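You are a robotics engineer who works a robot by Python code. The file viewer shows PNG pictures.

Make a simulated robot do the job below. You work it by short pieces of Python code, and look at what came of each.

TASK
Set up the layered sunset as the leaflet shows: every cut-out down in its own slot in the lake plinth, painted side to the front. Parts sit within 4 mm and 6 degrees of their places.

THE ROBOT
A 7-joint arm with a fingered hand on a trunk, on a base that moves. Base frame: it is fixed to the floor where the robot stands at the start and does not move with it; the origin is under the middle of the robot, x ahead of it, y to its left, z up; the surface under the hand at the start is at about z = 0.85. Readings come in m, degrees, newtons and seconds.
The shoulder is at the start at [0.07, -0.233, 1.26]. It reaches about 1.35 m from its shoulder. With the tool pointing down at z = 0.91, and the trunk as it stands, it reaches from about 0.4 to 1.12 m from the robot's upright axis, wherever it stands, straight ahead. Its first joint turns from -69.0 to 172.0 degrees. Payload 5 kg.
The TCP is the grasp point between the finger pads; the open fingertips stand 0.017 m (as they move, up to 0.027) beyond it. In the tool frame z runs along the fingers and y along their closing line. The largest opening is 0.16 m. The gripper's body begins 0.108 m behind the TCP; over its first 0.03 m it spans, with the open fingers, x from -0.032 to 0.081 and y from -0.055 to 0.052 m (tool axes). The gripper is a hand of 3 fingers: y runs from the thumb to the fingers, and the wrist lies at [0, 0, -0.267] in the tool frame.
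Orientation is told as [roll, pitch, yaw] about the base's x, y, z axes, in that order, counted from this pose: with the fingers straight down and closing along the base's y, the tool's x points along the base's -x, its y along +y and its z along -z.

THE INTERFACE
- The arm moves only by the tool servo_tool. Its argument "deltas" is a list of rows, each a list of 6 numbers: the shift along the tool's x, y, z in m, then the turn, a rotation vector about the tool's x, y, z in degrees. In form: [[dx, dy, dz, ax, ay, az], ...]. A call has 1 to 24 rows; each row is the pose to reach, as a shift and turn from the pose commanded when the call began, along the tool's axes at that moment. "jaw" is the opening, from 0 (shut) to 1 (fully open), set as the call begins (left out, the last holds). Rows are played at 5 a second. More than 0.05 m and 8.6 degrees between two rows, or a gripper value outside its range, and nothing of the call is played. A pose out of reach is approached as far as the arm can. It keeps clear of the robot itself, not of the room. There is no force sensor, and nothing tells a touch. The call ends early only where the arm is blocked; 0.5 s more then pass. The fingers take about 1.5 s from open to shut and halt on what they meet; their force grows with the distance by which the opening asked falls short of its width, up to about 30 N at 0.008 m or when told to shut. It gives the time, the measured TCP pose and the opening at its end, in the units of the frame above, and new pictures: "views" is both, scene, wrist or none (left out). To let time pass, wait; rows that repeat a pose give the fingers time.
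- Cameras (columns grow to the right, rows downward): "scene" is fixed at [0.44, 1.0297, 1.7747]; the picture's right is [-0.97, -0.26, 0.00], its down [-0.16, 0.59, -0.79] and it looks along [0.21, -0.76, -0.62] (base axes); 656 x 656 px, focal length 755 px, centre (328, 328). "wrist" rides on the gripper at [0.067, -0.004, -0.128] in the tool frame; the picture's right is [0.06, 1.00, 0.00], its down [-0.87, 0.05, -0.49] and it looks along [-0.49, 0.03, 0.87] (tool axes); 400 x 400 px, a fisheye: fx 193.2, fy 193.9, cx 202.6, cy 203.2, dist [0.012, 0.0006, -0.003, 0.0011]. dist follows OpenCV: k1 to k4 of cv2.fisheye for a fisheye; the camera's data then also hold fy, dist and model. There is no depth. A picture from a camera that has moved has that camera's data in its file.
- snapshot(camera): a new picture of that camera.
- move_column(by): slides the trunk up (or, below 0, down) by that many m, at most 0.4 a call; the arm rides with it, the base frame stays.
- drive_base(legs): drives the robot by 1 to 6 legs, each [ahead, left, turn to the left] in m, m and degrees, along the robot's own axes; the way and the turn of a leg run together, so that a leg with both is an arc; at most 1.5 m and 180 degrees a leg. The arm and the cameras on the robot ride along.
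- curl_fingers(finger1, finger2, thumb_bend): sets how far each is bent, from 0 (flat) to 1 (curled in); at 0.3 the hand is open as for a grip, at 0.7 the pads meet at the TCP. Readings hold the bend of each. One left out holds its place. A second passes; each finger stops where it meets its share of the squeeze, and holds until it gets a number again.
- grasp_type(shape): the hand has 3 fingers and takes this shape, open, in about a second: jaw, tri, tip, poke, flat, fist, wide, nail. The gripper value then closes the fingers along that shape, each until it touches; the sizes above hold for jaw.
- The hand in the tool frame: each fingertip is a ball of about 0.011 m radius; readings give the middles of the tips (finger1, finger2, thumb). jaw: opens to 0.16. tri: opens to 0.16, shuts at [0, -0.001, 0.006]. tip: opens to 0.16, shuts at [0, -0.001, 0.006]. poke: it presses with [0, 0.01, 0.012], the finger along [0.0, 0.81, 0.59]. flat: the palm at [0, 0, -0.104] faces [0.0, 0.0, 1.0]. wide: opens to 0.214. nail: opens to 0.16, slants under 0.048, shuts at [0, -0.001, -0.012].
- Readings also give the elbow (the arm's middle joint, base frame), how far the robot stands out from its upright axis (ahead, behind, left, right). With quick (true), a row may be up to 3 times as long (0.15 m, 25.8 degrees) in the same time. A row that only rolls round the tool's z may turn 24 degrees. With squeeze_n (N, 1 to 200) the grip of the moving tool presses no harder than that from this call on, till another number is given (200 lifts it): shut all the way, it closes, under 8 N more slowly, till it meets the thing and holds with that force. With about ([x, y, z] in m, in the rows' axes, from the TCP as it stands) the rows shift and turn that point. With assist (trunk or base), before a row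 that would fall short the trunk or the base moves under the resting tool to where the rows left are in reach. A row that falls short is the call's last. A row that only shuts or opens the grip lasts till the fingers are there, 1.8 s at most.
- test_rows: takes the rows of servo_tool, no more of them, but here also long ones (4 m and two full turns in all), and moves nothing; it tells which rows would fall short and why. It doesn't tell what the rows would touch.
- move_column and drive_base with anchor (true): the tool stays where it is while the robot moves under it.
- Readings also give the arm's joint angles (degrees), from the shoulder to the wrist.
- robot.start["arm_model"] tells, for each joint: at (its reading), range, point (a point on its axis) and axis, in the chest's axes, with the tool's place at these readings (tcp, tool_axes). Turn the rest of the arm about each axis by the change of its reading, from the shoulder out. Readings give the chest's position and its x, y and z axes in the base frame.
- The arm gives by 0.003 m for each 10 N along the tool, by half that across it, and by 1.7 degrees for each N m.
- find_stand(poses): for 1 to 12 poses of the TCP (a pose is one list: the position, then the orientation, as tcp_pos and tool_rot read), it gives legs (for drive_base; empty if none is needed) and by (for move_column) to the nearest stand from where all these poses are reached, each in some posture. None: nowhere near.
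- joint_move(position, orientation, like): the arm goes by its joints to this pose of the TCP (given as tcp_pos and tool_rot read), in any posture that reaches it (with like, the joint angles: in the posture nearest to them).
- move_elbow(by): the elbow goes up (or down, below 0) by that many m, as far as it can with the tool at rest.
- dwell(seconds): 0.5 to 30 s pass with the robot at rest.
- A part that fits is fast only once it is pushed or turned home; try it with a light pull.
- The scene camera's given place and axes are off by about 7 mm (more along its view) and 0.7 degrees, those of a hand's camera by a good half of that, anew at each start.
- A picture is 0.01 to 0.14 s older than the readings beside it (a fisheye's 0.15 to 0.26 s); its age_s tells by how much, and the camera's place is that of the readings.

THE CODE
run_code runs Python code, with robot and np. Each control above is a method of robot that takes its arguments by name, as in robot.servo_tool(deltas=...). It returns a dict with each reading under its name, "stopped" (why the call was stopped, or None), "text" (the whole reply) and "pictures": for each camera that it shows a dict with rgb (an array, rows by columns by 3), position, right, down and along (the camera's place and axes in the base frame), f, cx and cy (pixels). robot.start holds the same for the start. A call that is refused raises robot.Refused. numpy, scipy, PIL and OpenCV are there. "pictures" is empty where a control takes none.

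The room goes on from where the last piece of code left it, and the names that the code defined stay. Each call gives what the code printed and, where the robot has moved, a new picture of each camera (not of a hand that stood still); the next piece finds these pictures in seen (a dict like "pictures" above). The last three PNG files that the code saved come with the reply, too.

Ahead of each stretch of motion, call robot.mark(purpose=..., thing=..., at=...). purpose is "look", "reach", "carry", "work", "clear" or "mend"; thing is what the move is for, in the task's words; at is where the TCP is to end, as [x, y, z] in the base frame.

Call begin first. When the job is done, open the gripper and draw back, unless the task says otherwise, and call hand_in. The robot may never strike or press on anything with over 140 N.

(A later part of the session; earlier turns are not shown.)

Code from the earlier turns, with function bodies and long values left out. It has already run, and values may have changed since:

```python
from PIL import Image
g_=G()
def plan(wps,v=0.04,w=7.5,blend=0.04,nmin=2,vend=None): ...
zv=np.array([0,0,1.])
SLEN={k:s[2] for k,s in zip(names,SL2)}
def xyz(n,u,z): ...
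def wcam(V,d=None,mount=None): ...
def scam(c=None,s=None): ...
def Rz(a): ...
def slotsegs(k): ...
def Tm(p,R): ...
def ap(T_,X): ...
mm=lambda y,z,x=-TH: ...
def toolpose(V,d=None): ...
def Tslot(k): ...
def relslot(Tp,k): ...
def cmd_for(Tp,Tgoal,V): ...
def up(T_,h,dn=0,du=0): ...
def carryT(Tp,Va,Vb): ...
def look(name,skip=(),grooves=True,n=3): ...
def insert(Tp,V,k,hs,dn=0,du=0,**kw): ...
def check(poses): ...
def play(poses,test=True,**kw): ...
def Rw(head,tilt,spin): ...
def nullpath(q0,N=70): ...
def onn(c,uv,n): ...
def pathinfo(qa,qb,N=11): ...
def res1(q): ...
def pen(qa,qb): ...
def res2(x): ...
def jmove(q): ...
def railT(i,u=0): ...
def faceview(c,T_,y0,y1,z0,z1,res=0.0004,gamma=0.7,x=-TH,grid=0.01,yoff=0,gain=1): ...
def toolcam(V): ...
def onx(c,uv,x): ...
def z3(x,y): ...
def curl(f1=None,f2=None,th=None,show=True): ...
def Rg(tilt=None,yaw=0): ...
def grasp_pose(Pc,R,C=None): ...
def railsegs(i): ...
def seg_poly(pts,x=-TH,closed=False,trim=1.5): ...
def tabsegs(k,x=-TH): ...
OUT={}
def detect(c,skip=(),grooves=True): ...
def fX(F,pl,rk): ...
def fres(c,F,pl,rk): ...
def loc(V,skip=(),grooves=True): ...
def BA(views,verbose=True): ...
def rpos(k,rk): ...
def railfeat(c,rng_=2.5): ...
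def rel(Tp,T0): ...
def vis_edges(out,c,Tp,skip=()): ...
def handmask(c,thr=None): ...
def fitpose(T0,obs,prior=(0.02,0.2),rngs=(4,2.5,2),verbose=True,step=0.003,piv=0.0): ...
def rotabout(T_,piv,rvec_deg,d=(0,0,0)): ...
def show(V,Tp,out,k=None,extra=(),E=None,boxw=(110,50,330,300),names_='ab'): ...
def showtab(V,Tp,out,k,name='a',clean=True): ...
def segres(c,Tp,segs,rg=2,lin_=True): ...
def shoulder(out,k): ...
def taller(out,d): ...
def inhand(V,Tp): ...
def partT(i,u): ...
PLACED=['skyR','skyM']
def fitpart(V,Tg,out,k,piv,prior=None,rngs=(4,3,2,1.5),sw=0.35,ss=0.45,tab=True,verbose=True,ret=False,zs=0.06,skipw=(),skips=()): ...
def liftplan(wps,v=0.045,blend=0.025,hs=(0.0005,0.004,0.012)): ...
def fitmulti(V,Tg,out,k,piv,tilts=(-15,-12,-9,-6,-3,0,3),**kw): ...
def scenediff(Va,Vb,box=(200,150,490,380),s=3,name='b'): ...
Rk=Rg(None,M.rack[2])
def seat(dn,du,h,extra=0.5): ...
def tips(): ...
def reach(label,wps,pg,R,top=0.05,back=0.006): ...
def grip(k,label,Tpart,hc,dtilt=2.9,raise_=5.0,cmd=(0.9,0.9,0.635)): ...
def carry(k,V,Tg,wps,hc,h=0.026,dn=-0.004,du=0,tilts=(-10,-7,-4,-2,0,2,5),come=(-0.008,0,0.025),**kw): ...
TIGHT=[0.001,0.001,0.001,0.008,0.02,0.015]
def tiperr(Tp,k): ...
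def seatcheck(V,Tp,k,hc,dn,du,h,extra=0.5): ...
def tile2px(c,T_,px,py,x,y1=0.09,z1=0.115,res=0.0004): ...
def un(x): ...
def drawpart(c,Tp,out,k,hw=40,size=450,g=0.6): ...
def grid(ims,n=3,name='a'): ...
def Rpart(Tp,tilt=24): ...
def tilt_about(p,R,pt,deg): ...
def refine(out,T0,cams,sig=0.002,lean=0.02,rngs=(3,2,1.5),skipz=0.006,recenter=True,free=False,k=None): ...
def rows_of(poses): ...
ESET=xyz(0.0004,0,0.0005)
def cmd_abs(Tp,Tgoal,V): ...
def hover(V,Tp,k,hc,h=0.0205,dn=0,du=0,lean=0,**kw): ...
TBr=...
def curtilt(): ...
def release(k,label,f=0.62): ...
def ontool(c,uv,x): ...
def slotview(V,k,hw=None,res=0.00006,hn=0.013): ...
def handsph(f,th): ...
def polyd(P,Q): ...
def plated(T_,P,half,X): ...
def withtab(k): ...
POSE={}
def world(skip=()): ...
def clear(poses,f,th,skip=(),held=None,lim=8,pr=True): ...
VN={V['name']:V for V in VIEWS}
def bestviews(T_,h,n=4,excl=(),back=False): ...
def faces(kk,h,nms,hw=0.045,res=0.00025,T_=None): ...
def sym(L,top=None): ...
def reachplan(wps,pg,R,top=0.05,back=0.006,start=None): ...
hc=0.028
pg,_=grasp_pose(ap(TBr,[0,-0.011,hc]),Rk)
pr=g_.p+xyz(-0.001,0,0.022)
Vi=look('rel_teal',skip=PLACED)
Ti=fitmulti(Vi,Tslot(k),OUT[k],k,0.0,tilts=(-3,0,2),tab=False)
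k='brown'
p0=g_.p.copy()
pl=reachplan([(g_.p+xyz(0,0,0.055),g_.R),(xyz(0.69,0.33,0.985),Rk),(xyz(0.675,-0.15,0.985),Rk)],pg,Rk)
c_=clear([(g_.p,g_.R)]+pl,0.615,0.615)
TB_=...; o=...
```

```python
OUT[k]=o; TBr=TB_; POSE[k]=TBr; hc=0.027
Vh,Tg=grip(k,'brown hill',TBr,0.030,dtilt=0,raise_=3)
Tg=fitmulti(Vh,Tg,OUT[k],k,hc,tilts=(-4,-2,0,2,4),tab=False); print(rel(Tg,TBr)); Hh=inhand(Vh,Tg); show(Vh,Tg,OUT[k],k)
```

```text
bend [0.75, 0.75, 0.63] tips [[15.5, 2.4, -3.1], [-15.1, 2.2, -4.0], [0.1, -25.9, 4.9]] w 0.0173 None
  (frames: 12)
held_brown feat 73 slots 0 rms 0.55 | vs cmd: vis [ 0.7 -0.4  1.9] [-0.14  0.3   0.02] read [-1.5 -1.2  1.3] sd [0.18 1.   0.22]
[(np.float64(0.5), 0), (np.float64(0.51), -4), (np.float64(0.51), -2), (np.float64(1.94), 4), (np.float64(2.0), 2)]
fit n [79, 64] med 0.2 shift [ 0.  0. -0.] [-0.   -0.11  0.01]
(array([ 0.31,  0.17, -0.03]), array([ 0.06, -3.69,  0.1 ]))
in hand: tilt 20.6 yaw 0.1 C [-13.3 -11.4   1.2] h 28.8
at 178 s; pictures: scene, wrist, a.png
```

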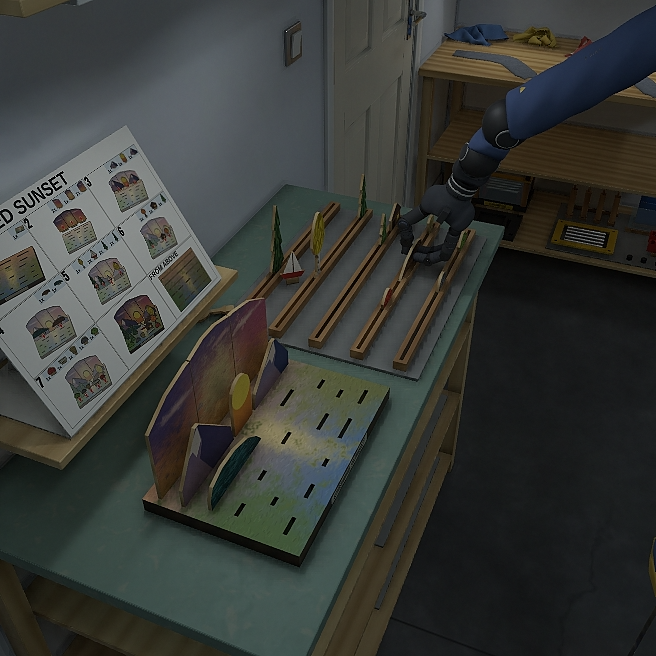

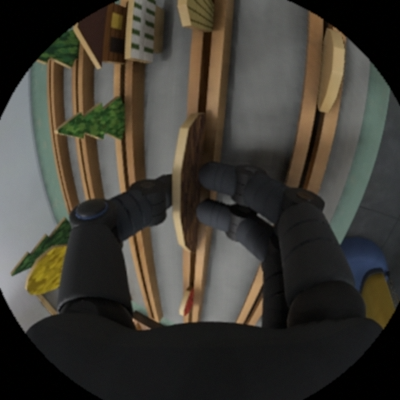

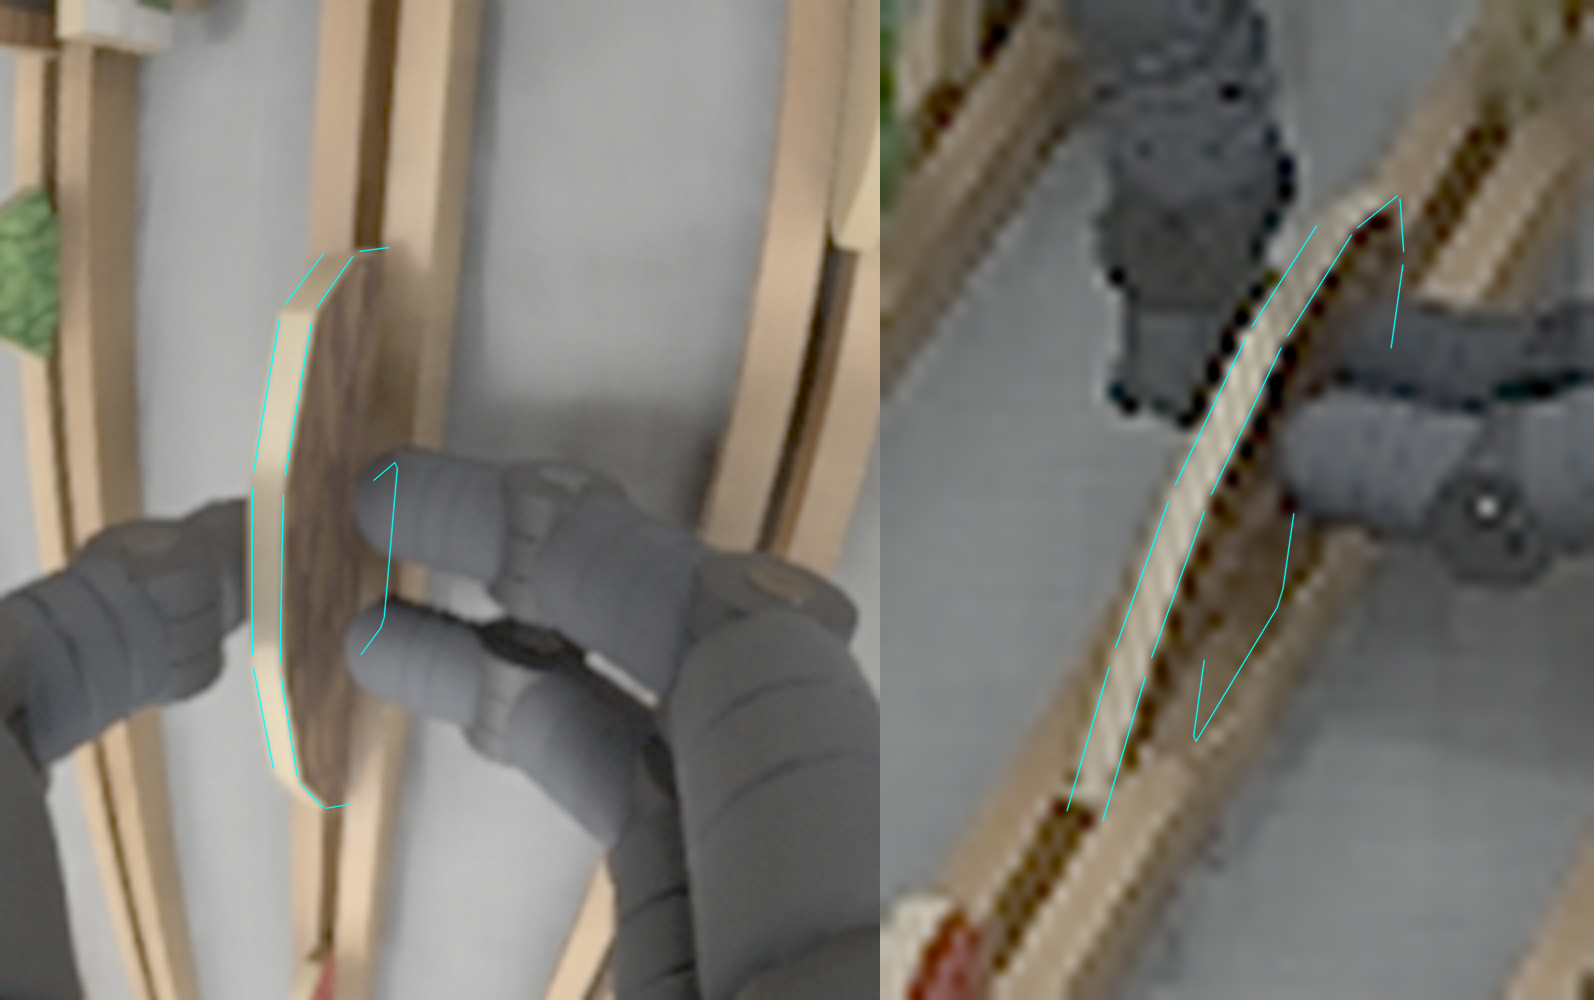

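```python
def carry(k,V,Tg,wps,hc,h=0.026,dn=-0.004,du=0,tilts=(-7,-4,-2,0,2,5),come=(-0.008,0,0.025),lean=0,minc=0.5,f=0.76,th=0.63,dry=False,hs=(0.0005,0.004,0.012),**kw):
    pe,Re=cmd_for(Tg,rotabout(up(Tslot(k),h,dn,du),-0.016,[0,lean,0]),V)
    pl=liftplan([(p,Re if R is None else R) for p,R in wps]+[(pe+xyz(*come),Re),(pe,Re)],hs=hs)
    Hh=np.linalg.inv(Tm(*toolpose(V)))@Tg
    c_=clear(pl[2:],f,th,held=(k,Hh))
    bad={a:b for a,b in c_.items() if b[0]<minc and not(a.startswith('rail') and b[1]=='PART' and int(b[2].split('/')[0])<6)}
    if bad or dry: print('NOT MOVED',bad,len(pl),check(pl[1::2]+pl[-1:])); return None,None
    play(pl); tips()
    Vn=look('over_'+k,skip=PLACED)
    Tn=fitmulti(Vn,carryT(Tg,V,Vn),OUT[k],k,hc,tilts=tilts,**kw)
    print('REL',relslot(Tn,k)); inhand(Vn,Tn)
    show(Vn,Tn,OUT[k],k,slotsegs(k)); showtab(Vn,Tn,OUT[k],k,'b')
    return Vn,Tn
Vo,To=carry(k,Vh,Tg,[(g_.p+xyz(0,0.002,0.05),g_.R),(xyz(0.68,-0.15,0.965),None),(xyz(0.71,0.15,0.965),None)],hc,h=0.028,dn=-0.004,lean=-2,come=(-0.008,-0.005,0.022))
```

```text
clear f0.76 th0.63 {'rail1': (-13.3, 'PART', '0/137'), 'mat': (7.4, 'PART', '0/137'), 'plinth': (7.1, 'PART', '137/137')}
t 182.2 tcp [0.7505, 0.1093, 0.9298] [-22.9, 0.1, 82.5] err mm [0.6 0.2 0.3] [-0.04  0.03  0.09] w 0.0158 q [-16.5, 107.8, 4.6, 129.2, -61.5, -16.4, -21.4]
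bend [0.8, 0.8, 0.38] tips [[15.3, -8.7, -11.0], [-15.3, -8.3, -11.1], [0.0, -28.8, 5.2]]
  (frames: 12)
over_brown feat 29 slots 9 rms 0.77 | vs cmd: vis [0.5 1.1 1.5] [-0.23 -0.02  0.03] read [0.5 0.3 0.3] sd [0.12 0.18 0.13]
[(np.float64(1.71), 0), (np.float64(1.73), -4), (np.float64(1.73), -2), (np.float64(1.74), -7), (np.float64(2.1), 2), (np.float64(2.5), 5)]
fit n [139, 107] med 0.95 shift [0.6 0.  0.4] [-0.39  1.87 -0.14]
REL (array([-4.24,  2.07, 31.18]), array([-0.68,  2.06,  0.89]))
in hand: tilt 25.0 yaw -0.8 C [-14.2 -14.1   1.2] h 26.4
at 182 s; pictures: scene, wrist, a.png, b.png
```

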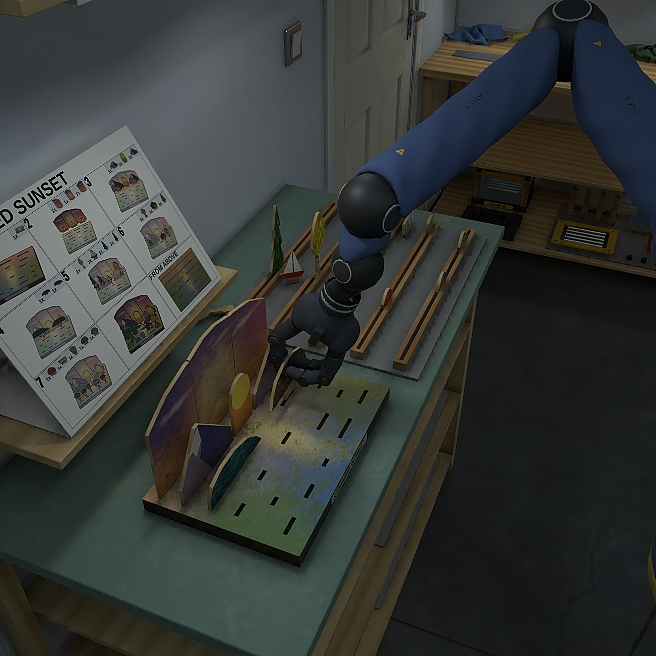

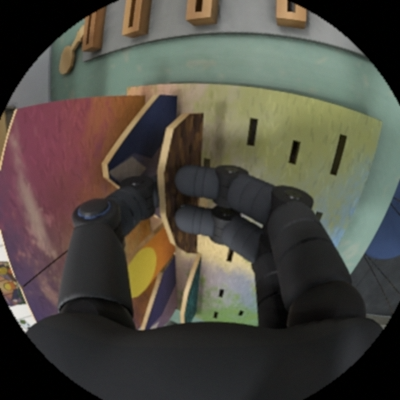

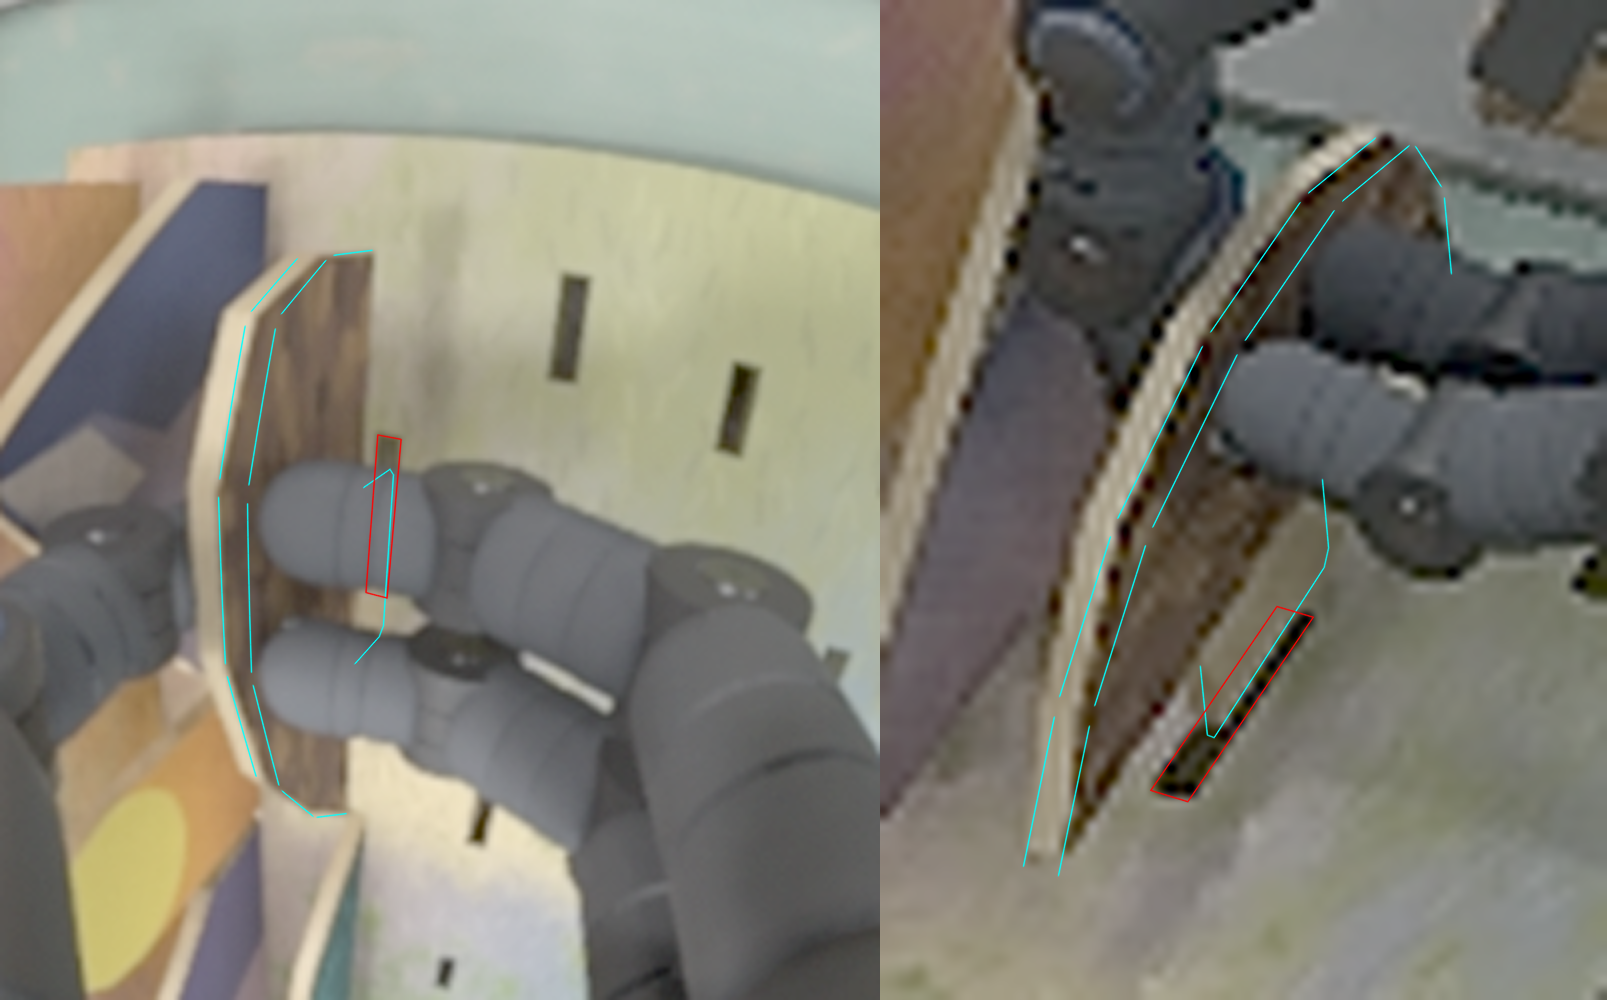

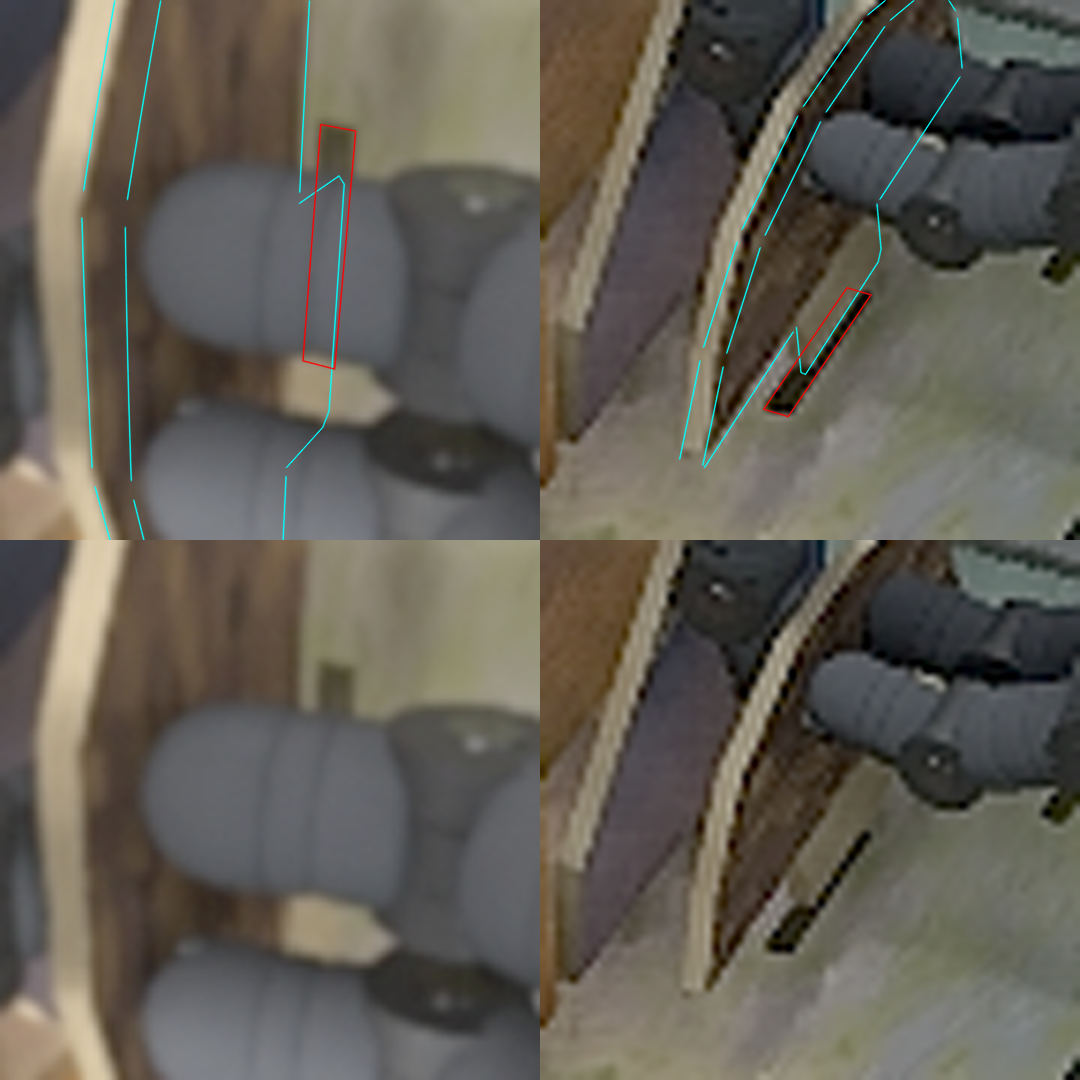

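```python
def fitwide(V,Tg,k,hc,tilts=(-6,-3,0,3,6,9,12),dzs=(0,4),dxs=(0,),**kw):
    Th=Tm(*toolpose(V)); ft=ap(Th,V['tips'][:2].mean(0)); res=[]
    for a in tilts:
        for dz in dzs:
          for dx in dxs:
            T0_=rotabout(Tg,hc,[0,a,0],(0,0,dz)); x=ap(np.linalg.inv(T0_),ft)[0]
            T0_=rotabout(T0_,0,[0,0,0],(x*1e3+13.0+dx,0,0))
            Tp,cost=fitpart(V,T0_,OUT[k],k,hc,rngs=(3,2,1.5),verbose=False,ret=True,**kw); res.append((sum(cost),a,dz,Tp))
    res.sort(key=lambda r:r[0]); print([(round(float(r[0]),2),r[1],r[2]) for r in res[:8]])
    Tp=fitpart(V,res[0][3],OUT[k],k,hc,rngs=(2,1.5,1.5),**kw)
    L=ap(np.linalg.inv(Tp)@Th,V['tips'])*1e3; print('tips in part',L.round(1).tolist())
    return Tp
To=fitwide(Vo,To,k,hc); print('REL',relslot(To,k)); inhand(Vo,To)
show(Vo,To,OUT[k],k,slotsegs(k)); showtab(Vo,To,OUT[k],k,'b')
```

```text
[(1.01, 0, 4), (1.03, 12, 4), (1.03, 6, 0), (1.03, 3, 0), (1.03, 9, 0), (1.03, 3, 4), (1.03, 6, 4), (1.03, 9, 4)]
fit n [154, 129] med 0.66 shift [ 0. -0. -0.] [0.04 0.09 0.02]
tips in part [[-14.7, -29.6, 32.8], [-14.9, 1.0, 33.3], [11.1, -14.5, 30.4]]
REL (array([-4.52,  1.79, 31.27]), array([-1.36,  9.95,  0.57]))
in hand: tilt 32.9 yaw -0.4 C [-14.3 -18.1   1.2] h 28.2
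at 182 s; pictures: a.png, b.png
```

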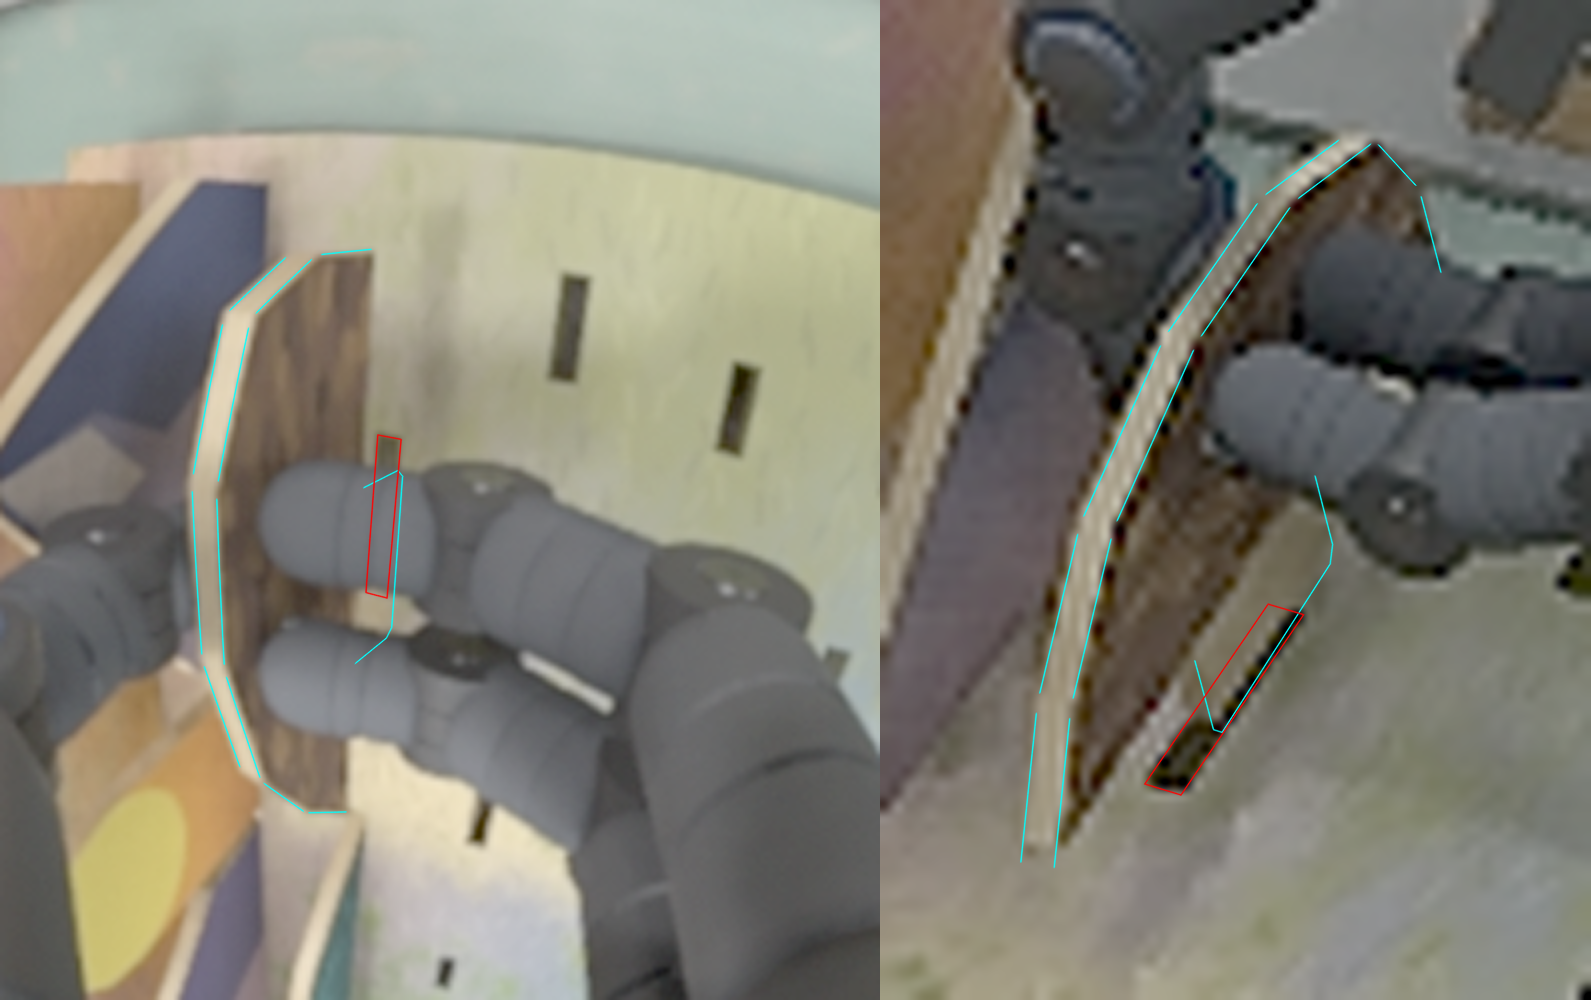

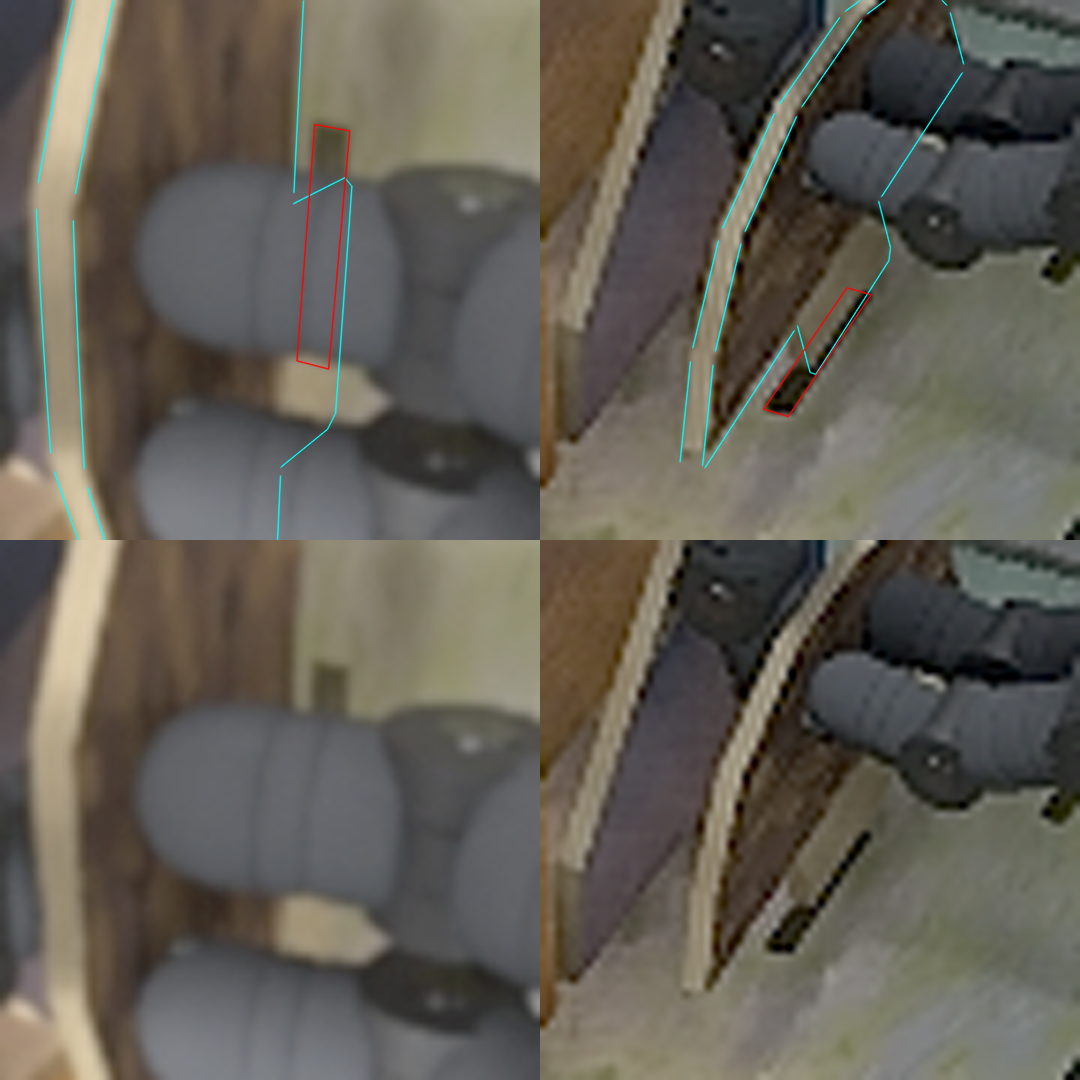

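```python
def lowedges(k):
    h=round(SLEN[k]*1e3/4)*2
    return [(mm(h-3,-16.3),mm(-h+3,-16.3))]
def scanz(V,Tp,k,hc,dzs=(-1,0,1,2,3,4,5)):
    res=[]; O=OUT[k]
    for dz in dzs:
        o=[(a,b-dz if b>0 else 0) for a,b in O]
        T2,c=fitpart(V,rotabout(Tp,0,[0,0,0],(0,0,dz)),o,k,hc,rngs=(2,1.5,1.5),verbose=False,ret=True); res.append((sum(c),dz,o,T2)); print(dz,np.round(c,2),relslot(T2,k))
    return min(res,key=lambda r:r[0])
_,dz,o,T2=scanz(Vo,To,k,hc); print(dz); showtab(Vo,T2,o,k,'a'); show(Vo,T2,o,k,slotsegs(k),names_='b')
```

```text
-1 [0.48 0.73] (array([-4.15,  1.79, 30.31]), array([-1.53,  9.05,  0.52]))
0 [0.38 0.65] (array([-4.52,  1.79, 31.26]), array([-1.36,  9.96,  0.58]))
1 [0.36 0.58] (array([-4.9 ,  1.73, 32.22]), array([-1.41, 10.9 ,  0.51]))
2 [0.41 0.47] (array([-5.3 ,  1.61, 33.25]), array([-1.65, 11.88,  0.34]))
3 [0.56 0.48] (array([-5.67,  1.55, 34.15]), array([-1.84, 12.98,  0.19]))
4 [0.68 0.57] (array([-6.16,  1.43, 35.29]), array([-2.120e+00,  1.405e+01,  1.000e-02]))
5 [0.89 0.65] (array([-6.47,  1.47, 36.24]), array([-2.14, 15.17,  0.07]))
2
at 182 s; pictures: a.png, b.png
```

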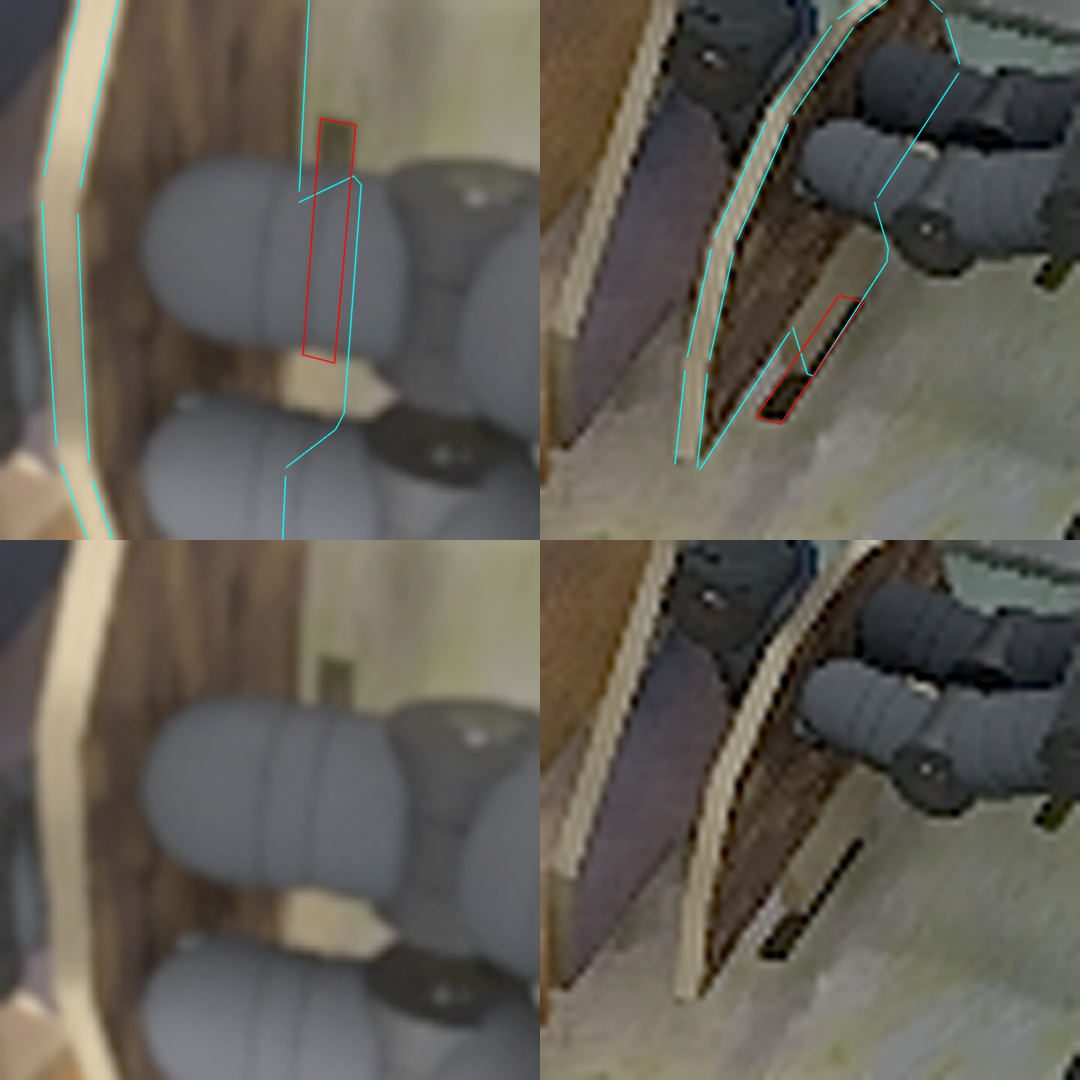

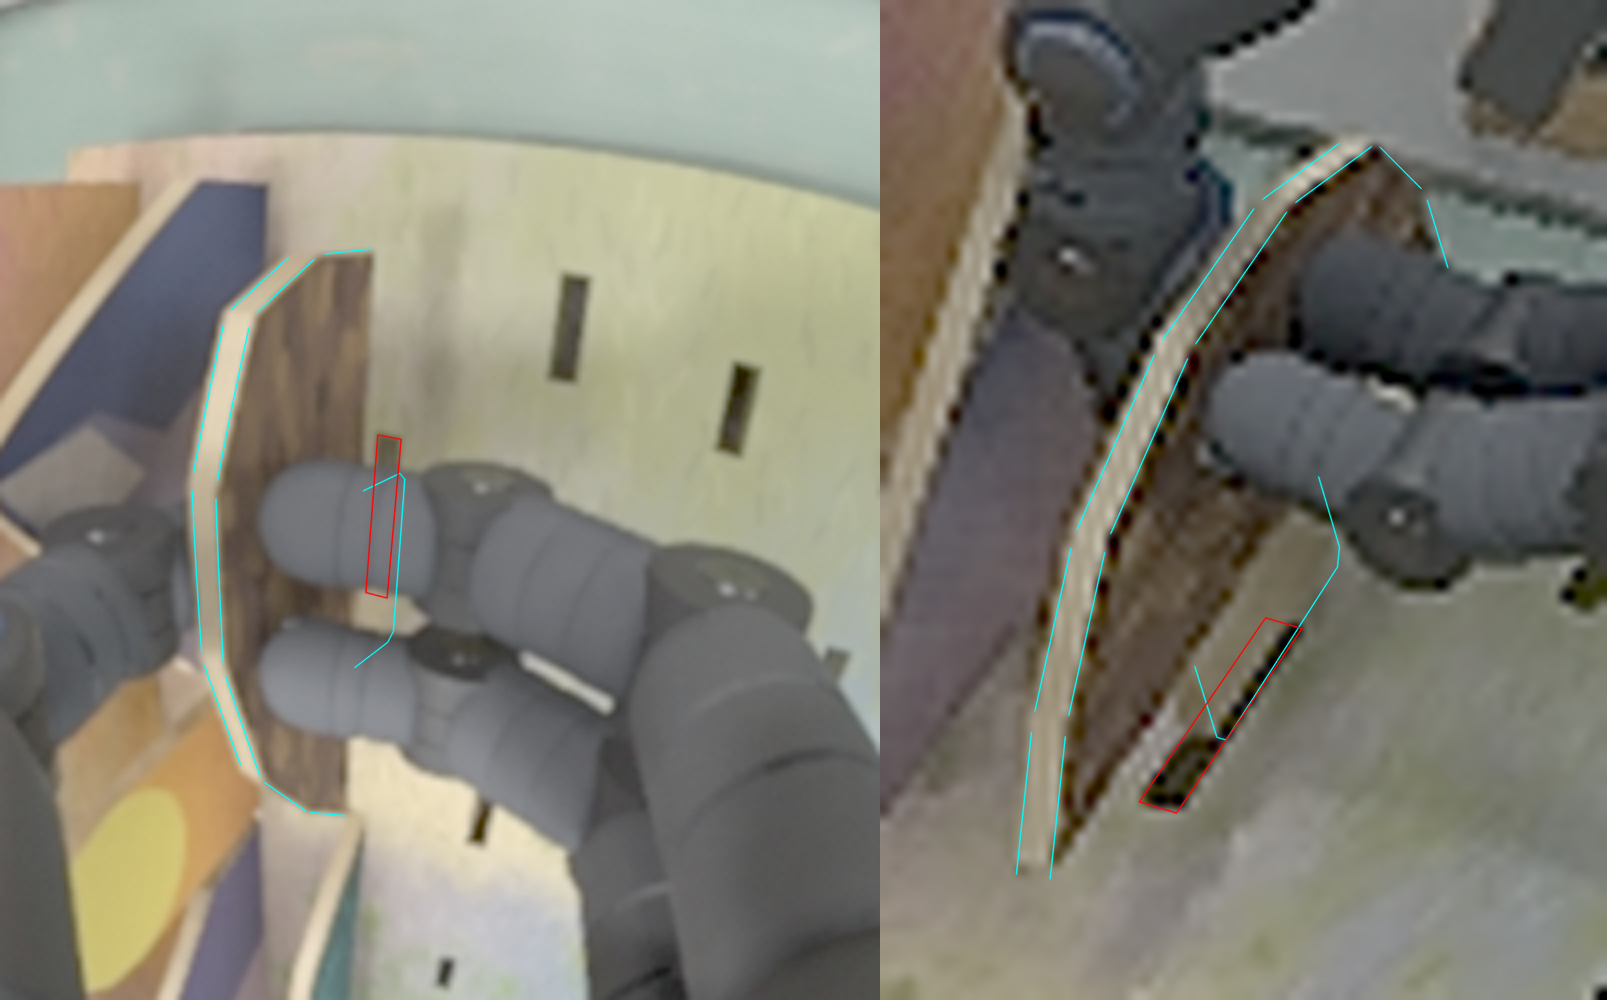

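```python
OUT[k]=o; To=T2
def hover(V,Tp,k,hc,h=0.0205,dn=0,du=0,lean=0,f=0.78,th=0.62,**kw):
    goal=rotabout(up(Tslot(k),h,dn,du),-0.016,[0,lean,0])
    pe,Re=cmd_abs(Tp,goal,V)
    clear([(pe+ESET,Re),(pe+ESET-h*zv,Re)],f,th,skip=[k],lim=10)
    pl=plan([(pe,Re)],v=0.008,w=2.5); play(pl)
    Vn=look('hover_'+k,skip=PLACED+[k])
    Tn=fitpart(Vn,carryT(Tp,V,Vn),OUT[k],k,hc,prior=TIGHT,rngs=(2.5,1.5,1.5),**kw)
    print('REL',relslot(Tn,k),'TIP',tiperr(Tn,k),'prev-fit TIP',tiperr(carryT(Tp,V,Vn),k)); showtab(Vn,Tn,OUT[k],k); tips()
    Image.fromarray(slotview(Vn,k)).save('b.png')
    return Vn,Tn
Vo,To=hover(Vo,To,k,hc,lean=1,h=0.0205)
```

```text
clear f0.78 th0.62 {'plinth': (4.8, 'f1 distal', '6/6')}
t 184.6 tcp [0.7507, 0.1069, 0.9151] [-33.9, -1.6, 82.4] err mm [-1.1 -0.9  0.2] [-0.03 -0.1   0.19] w 0.0158 q [-4.6, 101.1, -8.9, 133.4, -57.5, -32.1, -25.1]
  (frames: 12)
hover_brown feat 18 slots 6 rms 0.79 | vs cmd: vis [-0.3 -1.9  1. ] [-0.04  0.05  0.18] read [-1.  -1.1  0.2] sd [0.1  0.18 0.16]
fit n [150, 126] med 0.46 shift [ 0.  -0.  -0.1] [-0.03 -0.15  0.08]
REL (array([-0.43, -1.87, 20.87]), array([0.16, 0.92, 0.28])) TIP [-0.69 -1.83  4.57] prev-fit TIP [-0.83 -1.77  4.71]
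bend [0.8, 0.8, 0.38] tips [[15.3, -8.7, -11.0], [-15.3, -8.3, -11.1], [0.0, -28.8, 5.2]]
at 185 s; pictures: scene, wrist, a.png, b.png
```

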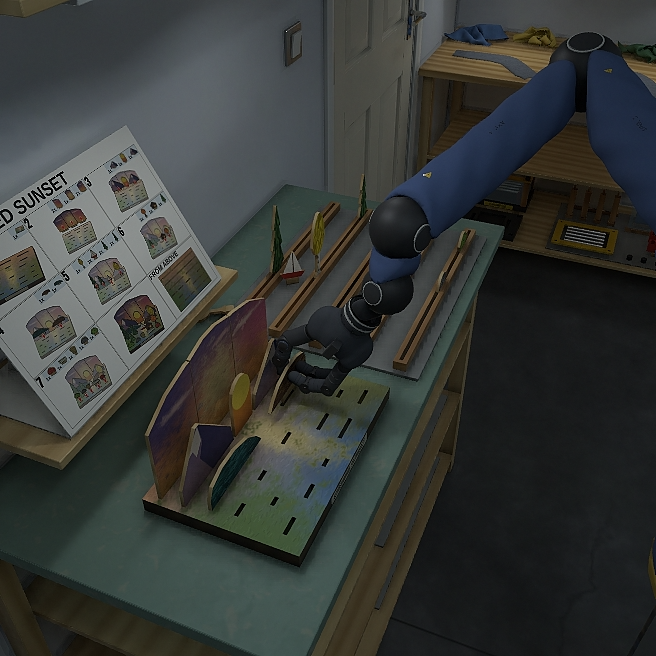

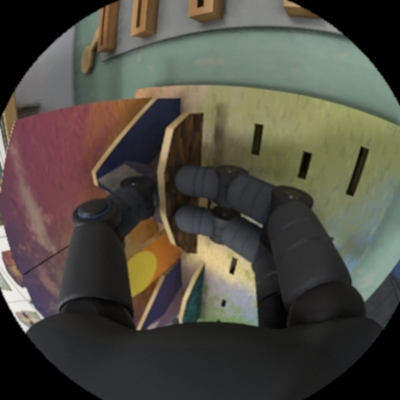

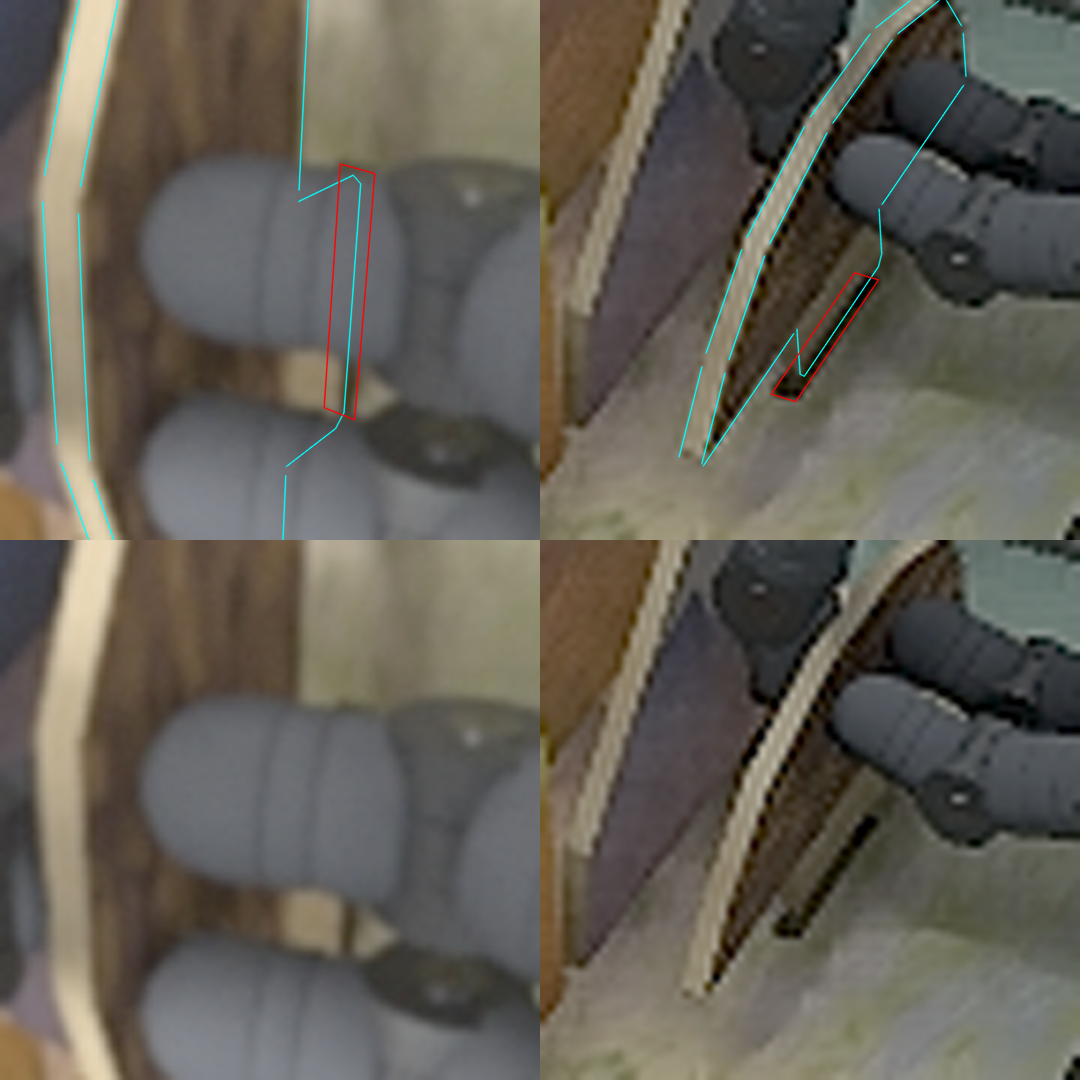

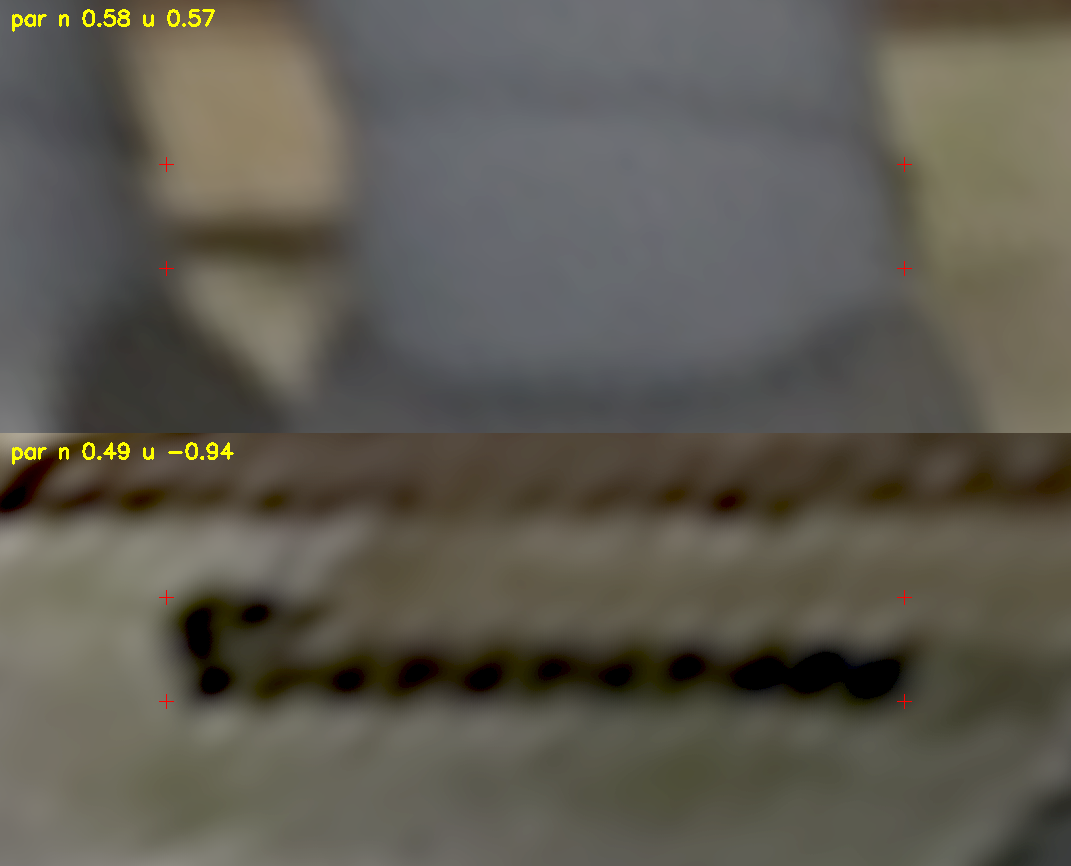

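```python
def seatcheck(V,Tp,k,hc,dn,du,h,extra=0.8):
    seat(dn,du,h,extra)
    Vn=look('in_'+k,skip=PLACED+[k]); T0_=carryT(Tp,V,Vn); res=[]
    for dz in(0,4,8,12,16):
        T1,c=fitpart(Vn,up(T0_,dz*1e-3),OUT[k],k,hc,tab=False,verbose=False,ret=True,rngs=(3,2,1.5)); res.append((sum(c),dz,T1))
    print([(round(float(r[0]),2),r[1]) for r in res]); Tn=min(res,key=lambda r:r[0])[2]
    print('REL',relslot(Tn,k)); tips(); showtab(Vn,Tn,OUT[k],k); hw=max(abs(p[0]) for p in OUT[k])*1e-3+0.012
    Image.fromarray(slotview(Vn,k,hw=hw,res=hw/600,hn=0.02)).save('b.png'); return Vn,Tn
Vi,Ti=seatcheck(Vo,To,k,hc,0.7,1.3,21.5)
```

```text
t 186.2 tcp [0.7512, 0.1101, 0.8932] [-33.9, -1.6, 82.4] err mm [-1.5  1.1  0.6] [-0.03 -0.1   0.19] w 0.0158 q [-8.1, 98.0, -6.4, 132.6, -58.0, -34.6, -26.8]
  (frames: 10)
in_brown feat 13 slots 4 rms 1.16 | vs cmd: vis [ 0.4 -0.7  2.4] [-0.01  0.05  0.13] read [-1.6  0.8  0.6] sd [0.08 0.33 0.14]
[(0.68, 0), (1.43, 4), (2.02, 8), (1.94, 12), (2.55, 16)]
REL (array([0.2 , 0.38, 0.94]), array([-0.57,  0.61,  0.37]))
bend [0.8, 0.8, 0.38] tips [[15.3, -8.7, -11.0], [-14.3, -9.1, -12.8], [0.0, -28.8, 5.2]]
at 186 s; pictures: scene, wrist, a.png, b.png
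```

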